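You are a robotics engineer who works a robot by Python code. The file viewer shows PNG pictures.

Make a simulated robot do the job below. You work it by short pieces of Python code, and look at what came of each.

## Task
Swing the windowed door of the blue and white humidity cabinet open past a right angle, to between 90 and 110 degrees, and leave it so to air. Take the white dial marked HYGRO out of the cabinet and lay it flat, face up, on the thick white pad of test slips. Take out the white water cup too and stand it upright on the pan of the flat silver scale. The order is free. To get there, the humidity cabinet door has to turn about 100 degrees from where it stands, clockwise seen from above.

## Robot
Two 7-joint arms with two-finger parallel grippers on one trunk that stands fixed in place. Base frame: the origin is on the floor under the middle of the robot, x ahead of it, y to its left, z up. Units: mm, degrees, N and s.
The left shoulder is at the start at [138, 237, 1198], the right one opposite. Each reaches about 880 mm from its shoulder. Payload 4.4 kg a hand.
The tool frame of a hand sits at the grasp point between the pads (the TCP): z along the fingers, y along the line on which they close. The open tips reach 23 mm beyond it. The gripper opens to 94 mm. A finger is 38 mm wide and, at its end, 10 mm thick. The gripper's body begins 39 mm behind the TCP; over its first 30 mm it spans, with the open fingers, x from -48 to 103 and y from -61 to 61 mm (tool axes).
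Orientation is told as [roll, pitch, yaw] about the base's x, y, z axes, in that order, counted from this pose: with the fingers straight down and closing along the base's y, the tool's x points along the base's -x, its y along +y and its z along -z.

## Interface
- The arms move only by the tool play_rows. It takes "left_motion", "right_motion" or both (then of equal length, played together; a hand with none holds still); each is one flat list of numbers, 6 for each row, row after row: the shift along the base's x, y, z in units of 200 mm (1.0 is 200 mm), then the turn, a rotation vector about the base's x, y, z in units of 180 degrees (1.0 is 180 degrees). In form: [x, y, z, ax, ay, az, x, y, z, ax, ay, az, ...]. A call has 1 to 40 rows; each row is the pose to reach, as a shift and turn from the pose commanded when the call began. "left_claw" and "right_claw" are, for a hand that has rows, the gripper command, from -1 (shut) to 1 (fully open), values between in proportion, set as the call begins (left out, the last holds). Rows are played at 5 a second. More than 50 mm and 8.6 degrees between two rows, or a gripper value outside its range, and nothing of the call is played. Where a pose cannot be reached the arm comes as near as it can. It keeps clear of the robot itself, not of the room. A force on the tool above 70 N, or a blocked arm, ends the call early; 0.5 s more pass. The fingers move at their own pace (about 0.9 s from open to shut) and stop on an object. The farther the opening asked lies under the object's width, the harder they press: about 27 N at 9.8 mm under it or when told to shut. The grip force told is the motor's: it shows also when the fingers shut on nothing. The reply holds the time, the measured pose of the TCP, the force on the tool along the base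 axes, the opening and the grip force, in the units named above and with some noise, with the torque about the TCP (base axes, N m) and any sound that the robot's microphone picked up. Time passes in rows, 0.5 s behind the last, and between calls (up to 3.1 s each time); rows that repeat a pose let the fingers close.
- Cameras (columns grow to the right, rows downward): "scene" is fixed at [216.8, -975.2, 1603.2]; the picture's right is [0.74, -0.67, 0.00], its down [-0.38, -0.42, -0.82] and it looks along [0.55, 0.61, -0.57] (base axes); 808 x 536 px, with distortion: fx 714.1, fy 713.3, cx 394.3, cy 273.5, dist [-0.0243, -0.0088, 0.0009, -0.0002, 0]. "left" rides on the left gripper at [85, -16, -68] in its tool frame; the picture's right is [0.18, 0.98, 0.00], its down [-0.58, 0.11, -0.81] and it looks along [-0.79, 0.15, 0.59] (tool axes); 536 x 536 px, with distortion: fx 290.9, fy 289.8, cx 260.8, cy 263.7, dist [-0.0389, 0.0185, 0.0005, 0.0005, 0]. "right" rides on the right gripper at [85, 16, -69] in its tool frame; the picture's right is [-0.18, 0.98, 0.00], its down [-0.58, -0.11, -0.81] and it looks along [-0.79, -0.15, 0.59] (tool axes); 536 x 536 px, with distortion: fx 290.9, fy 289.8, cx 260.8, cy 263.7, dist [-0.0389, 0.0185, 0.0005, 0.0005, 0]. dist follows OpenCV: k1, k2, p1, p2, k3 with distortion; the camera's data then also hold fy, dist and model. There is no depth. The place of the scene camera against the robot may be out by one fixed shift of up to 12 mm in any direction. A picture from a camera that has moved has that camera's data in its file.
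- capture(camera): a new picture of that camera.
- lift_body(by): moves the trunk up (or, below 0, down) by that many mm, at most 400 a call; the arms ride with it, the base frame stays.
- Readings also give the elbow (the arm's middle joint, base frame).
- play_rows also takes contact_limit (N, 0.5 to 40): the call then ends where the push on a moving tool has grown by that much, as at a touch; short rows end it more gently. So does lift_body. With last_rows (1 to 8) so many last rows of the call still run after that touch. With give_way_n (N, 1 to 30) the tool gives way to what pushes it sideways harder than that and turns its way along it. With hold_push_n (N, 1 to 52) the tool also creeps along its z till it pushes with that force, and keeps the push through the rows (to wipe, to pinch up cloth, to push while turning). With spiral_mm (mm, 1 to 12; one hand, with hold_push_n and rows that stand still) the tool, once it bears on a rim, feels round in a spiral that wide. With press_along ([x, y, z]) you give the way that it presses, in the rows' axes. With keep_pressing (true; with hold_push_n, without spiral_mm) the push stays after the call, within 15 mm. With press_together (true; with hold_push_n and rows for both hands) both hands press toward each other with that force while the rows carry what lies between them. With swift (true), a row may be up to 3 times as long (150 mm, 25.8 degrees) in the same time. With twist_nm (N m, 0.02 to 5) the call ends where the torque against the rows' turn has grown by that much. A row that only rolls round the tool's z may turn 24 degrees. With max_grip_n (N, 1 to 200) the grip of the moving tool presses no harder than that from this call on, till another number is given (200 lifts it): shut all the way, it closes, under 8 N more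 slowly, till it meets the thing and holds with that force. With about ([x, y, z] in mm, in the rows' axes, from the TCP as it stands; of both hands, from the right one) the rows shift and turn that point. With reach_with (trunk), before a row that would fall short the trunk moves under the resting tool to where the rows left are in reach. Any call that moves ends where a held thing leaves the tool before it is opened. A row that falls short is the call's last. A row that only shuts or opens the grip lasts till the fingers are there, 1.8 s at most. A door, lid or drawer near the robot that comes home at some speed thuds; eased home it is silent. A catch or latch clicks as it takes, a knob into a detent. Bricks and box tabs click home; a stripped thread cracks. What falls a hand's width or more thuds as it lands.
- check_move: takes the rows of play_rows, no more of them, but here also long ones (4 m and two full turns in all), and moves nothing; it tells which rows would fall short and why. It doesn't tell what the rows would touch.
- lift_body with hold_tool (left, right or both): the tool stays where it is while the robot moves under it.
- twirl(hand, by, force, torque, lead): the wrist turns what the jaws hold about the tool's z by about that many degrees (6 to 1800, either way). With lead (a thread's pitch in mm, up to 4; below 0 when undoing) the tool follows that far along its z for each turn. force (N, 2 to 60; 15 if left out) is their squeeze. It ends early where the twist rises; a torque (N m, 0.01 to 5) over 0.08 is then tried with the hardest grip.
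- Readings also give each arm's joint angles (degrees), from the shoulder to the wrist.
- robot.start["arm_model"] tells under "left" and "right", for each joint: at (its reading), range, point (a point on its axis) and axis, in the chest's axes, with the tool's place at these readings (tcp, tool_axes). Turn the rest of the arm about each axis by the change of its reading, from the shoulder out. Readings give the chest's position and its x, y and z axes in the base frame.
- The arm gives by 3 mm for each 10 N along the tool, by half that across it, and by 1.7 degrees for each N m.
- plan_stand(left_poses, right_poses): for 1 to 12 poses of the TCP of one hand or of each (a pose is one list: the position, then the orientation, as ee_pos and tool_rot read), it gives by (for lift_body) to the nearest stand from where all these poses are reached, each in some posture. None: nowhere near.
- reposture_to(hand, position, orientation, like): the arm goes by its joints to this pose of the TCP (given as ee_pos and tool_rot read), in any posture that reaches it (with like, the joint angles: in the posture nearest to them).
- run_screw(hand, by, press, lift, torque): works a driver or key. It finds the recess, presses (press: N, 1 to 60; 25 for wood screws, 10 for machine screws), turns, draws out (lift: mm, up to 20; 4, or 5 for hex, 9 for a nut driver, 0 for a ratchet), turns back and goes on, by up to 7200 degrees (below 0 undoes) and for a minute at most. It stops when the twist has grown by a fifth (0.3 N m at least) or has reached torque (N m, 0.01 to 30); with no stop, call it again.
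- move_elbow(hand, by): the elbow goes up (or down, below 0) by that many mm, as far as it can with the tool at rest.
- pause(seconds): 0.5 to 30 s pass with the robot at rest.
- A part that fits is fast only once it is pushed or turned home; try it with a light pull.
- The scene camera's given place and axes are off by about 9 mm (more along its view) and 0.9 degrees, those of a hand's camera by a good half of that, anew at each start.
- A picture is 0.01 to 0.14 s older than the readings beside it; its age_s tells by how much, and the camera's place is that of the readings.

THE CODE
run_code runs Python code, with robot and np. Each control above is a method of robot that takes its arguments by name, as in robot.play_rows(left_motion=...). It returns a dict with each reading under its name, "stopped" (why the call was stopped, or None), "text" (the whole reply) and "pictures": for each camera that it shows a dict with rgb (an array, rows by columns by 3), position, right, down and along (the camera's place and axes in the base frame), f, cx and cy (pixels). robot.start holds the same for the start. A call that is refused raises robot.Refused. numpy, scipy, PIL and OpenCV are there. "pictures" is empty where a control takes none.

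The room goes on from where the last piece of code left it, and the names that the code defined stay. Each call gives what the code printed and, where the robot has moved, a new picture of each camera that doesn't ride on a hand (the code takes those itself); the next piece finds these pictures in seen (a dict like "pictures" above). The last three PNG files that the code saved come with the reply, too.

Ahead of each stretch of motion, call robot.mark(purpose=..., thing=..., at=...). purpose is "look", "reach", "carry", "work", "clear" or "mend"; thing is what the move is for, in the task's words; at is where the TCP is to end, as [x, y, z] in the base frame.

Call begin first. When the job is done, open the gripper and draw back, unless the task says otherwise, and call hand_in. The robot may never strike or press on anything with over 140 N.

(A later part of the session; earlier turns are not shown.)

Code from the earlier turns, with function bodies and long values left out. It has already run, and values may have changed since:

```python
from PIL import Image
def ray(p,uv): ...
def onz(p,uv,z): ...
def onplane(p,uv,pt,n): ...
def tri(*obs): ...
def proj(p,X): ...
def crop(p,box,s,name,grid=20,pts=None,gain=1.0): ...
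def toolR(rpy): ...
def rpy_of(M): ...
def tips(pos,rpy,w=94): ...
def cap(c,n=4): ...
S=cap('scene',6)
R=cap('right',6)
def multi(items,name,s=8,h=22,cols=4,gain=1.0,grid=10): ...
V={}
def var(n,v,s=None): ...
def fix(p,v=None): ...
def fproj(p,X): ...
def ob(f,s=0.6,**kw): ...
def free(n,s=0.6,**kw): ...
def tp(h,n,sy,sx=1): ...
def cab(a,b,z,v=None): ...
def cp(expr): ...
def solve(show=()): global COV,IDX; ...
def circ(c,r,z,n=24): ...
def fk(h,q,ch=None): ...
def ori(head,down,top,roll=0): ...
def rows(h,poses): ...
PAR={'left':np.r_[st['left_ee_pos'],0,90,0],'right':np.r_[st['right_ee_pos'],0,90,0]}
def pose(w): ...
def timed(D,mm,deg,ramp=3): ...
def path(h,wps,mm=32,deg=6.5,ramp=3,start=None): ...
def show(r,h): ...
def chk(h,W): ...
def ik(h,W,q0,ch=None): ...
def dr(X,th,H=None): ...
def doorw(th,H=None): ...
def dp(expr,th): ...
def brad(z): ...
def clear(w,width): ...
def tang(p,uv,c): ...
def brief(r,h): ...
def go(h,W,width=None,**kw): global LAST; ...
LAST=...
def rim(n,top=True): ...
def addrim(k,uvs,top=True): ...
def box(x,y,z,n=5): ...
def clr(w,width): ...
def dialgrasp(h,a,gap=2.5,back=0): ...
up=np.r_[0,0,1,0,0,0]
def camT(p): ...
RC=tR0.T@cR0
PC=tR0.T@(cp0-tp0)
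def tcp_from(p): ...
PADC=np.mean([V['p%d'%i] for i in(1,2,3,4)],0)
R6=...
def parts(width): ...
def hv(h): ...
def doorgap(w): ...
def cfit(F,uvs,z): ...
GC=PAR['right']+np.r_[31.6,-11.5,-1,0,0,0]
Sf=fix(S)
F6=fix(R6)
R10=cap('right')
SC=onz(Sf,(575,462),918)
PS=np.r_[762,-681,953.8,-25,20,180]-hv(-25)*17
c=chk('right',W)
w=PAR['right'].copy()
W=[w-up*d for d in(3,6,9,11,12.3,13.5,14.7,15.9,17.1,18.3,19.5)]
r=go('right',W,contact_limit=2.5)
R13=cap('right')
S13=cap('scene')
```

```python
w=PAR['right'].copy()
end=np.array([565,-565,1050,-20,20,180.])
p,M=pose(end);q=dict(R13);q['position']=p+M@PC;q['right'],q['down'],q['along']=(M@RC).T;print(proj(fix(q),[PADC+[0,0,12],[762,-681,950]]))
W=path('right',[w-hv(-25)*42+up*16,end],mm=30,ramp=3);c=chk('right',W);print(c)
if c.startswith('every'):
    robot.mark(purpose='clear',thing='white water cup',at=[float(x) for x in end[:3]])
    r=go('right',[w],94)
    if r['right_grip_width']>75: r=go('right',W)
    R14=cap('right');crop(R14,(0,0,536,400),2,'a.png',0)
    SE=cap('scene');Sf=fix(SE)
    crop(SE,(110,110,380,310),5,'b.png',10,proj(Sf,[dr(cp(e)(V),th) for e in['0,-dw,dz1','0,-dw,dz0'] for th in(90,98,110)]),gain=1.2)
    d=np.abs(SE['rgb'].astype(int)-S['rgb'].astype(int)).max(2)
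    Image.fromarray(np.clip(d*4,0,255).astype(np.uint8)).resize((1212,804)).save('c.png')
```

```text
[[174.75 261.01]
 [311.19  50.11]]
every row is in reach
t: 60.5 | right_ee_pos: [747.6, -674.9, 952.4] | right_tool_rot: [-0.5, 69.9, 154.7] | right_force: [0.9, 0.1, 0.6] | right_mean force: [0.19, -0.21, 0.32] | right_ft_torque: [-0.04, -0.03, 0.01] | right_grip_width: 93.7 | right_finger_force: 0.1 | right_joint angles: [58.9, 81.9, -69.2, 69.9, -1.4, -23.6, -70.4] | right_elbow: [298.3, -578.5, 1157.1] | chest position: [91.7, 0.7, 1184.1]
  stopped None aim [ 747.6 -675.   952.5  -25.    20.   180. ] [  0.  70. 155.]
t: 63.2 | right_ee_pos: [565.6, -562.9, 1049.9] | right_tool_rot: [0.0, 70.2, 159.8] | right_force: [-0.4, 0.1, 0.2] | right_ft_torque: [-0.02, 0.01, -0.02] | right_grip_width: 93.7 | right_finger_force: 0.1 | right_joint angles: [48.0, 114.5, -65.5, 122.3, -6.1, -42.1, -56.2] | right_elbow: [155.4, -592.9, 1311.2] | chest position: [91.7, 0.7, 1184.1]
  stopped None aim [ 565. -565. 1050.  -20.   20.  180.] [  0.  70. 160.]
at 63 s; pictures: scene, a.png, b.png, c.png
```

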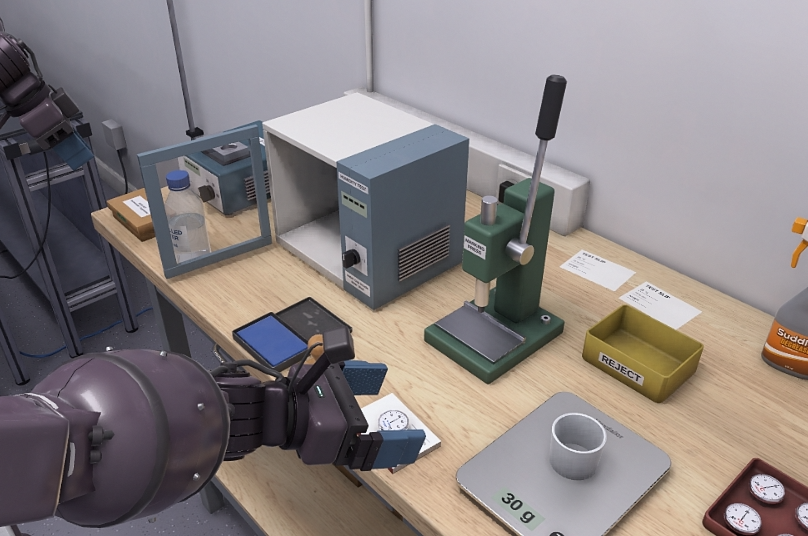

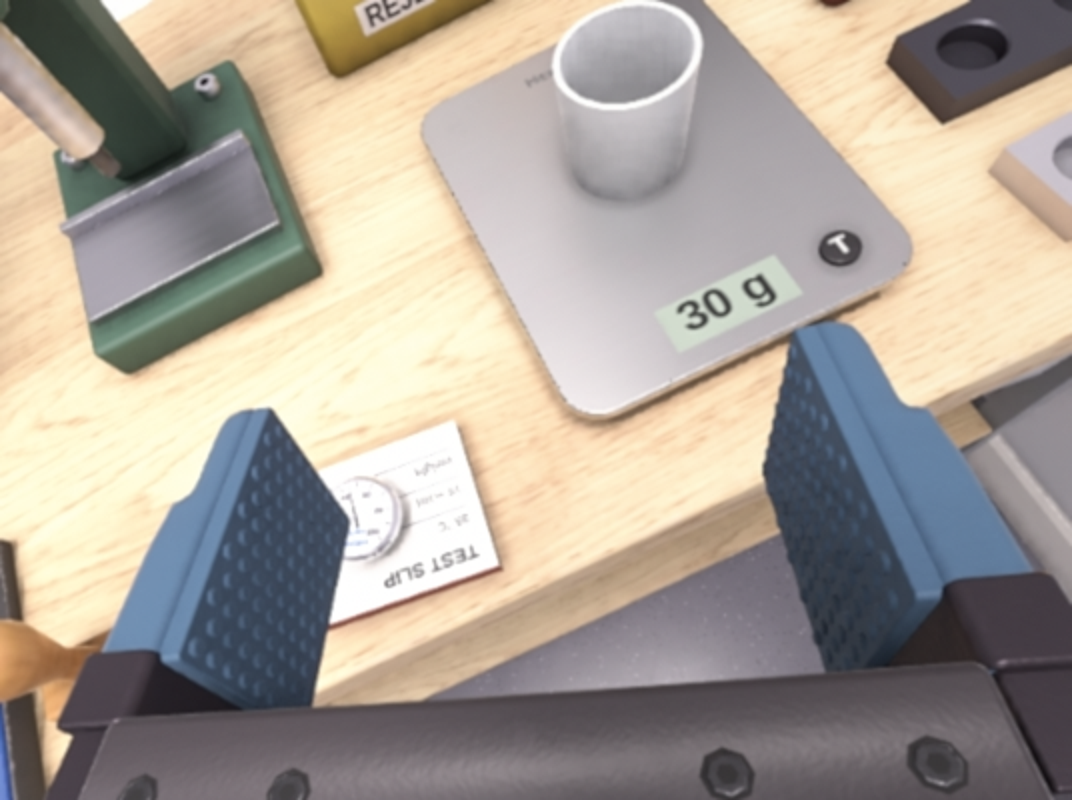

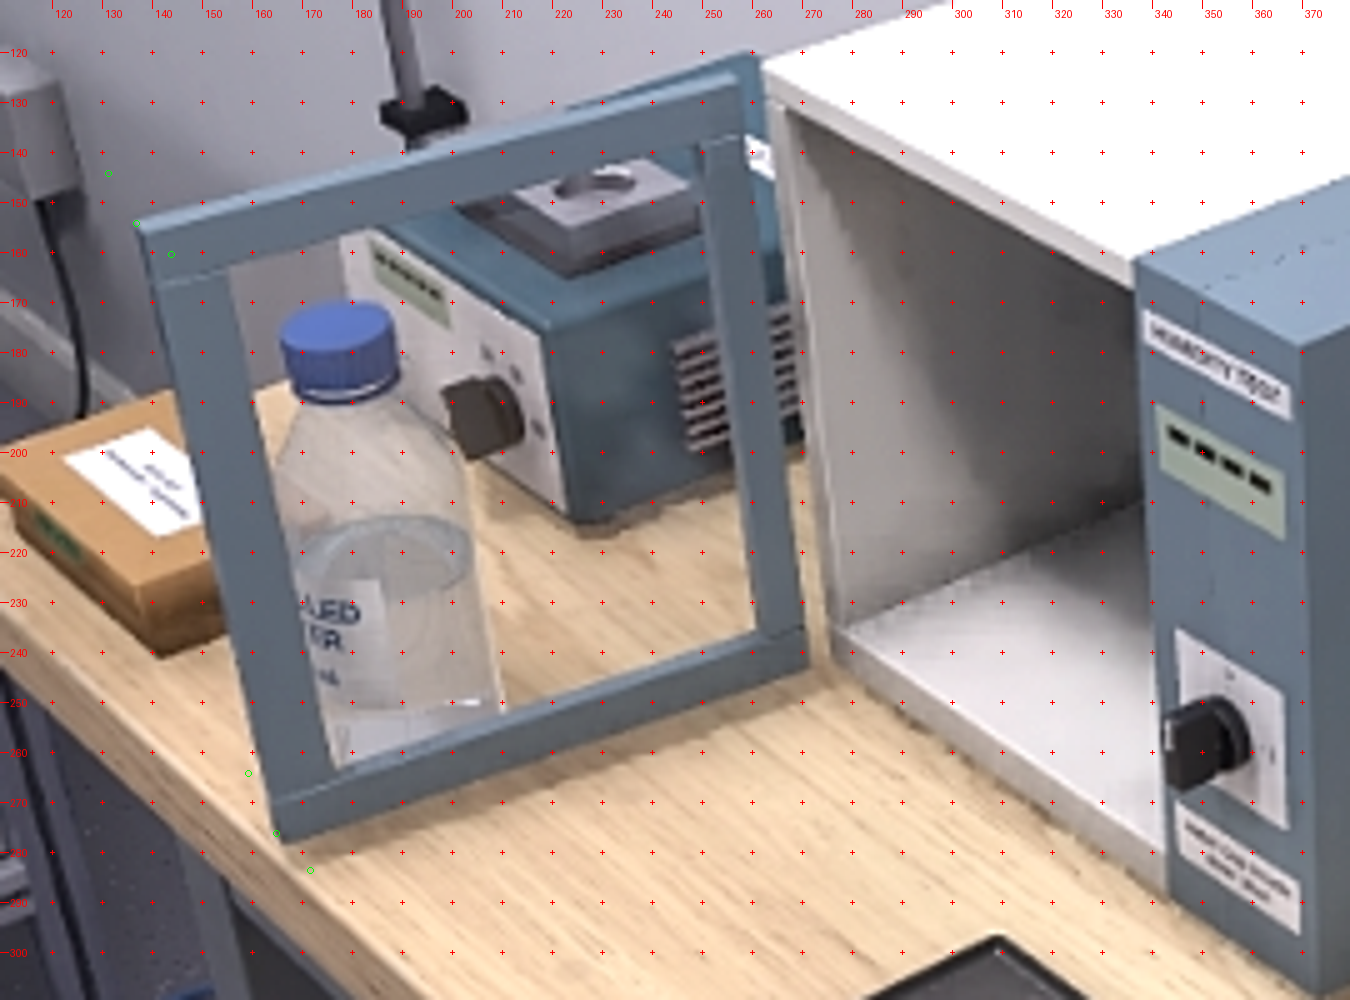

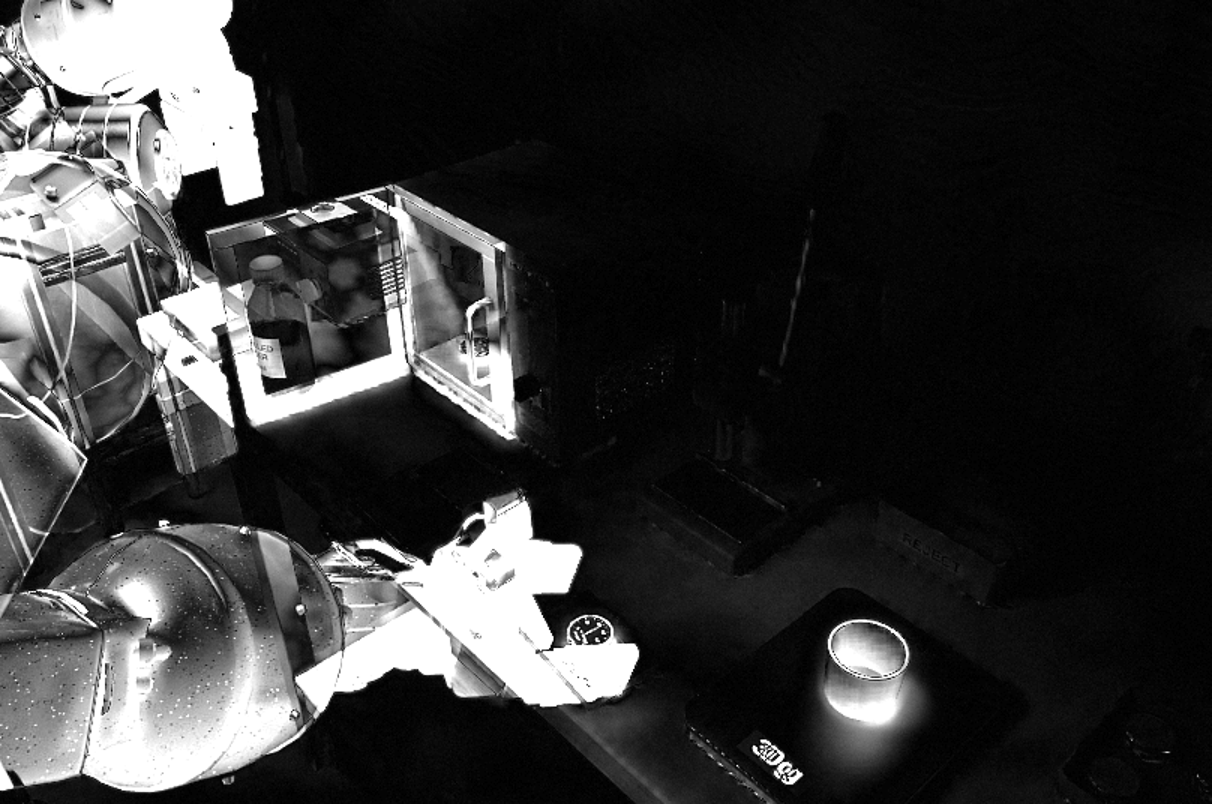

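```python
robot.mark(purpose='clear',thing='handle of the humidity cabinet door',at=[float(x) for x in PAR['left'][:3]])
r=go('left',[PAR['left']],94)
```

```text
t: 64.7 | left_ee_pos: [533.6, 131.2, 1120.5] | left_tool_rot: [-0.1, -24.7, -13.7] | left_force: [0.5, 0.0, -0.2] | left_mean force: [0.13, -0.19, 0.03] | left_ft_torque: [0.0, 0.01, 0.0] | left_grip_width: 94.2 | left_finger_force: 0.1 | left_joint angles: [118.1, 72.3, -90.2, 132.7, 82.0, -68.5, 75.6] | left_elbow: [392.0, 476.8, 1339.1] | chest position: [91.7, 0.7, 1184.1]
  stopped None aim [ 535.  130. 1120.  -14.   65.    0.] [  0. -25. -14.]
at 65 s; pictures: scene
```

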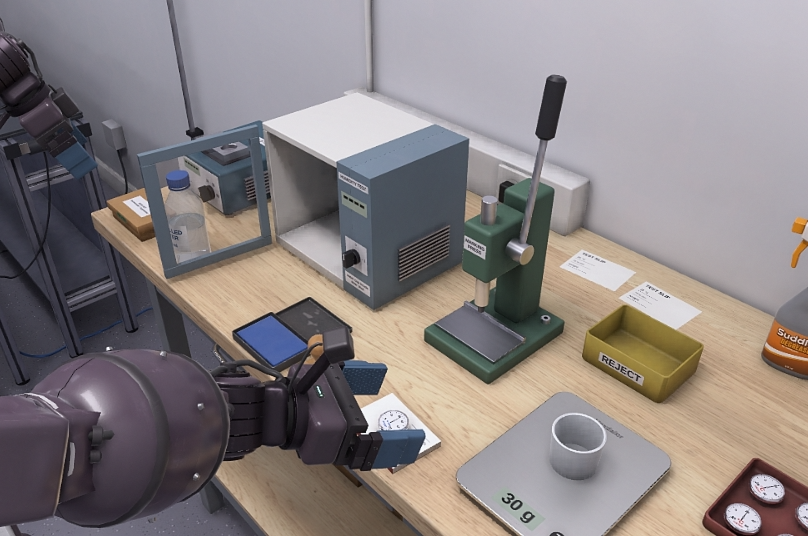

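Request:
hand_in()

```text
Handed in.
```

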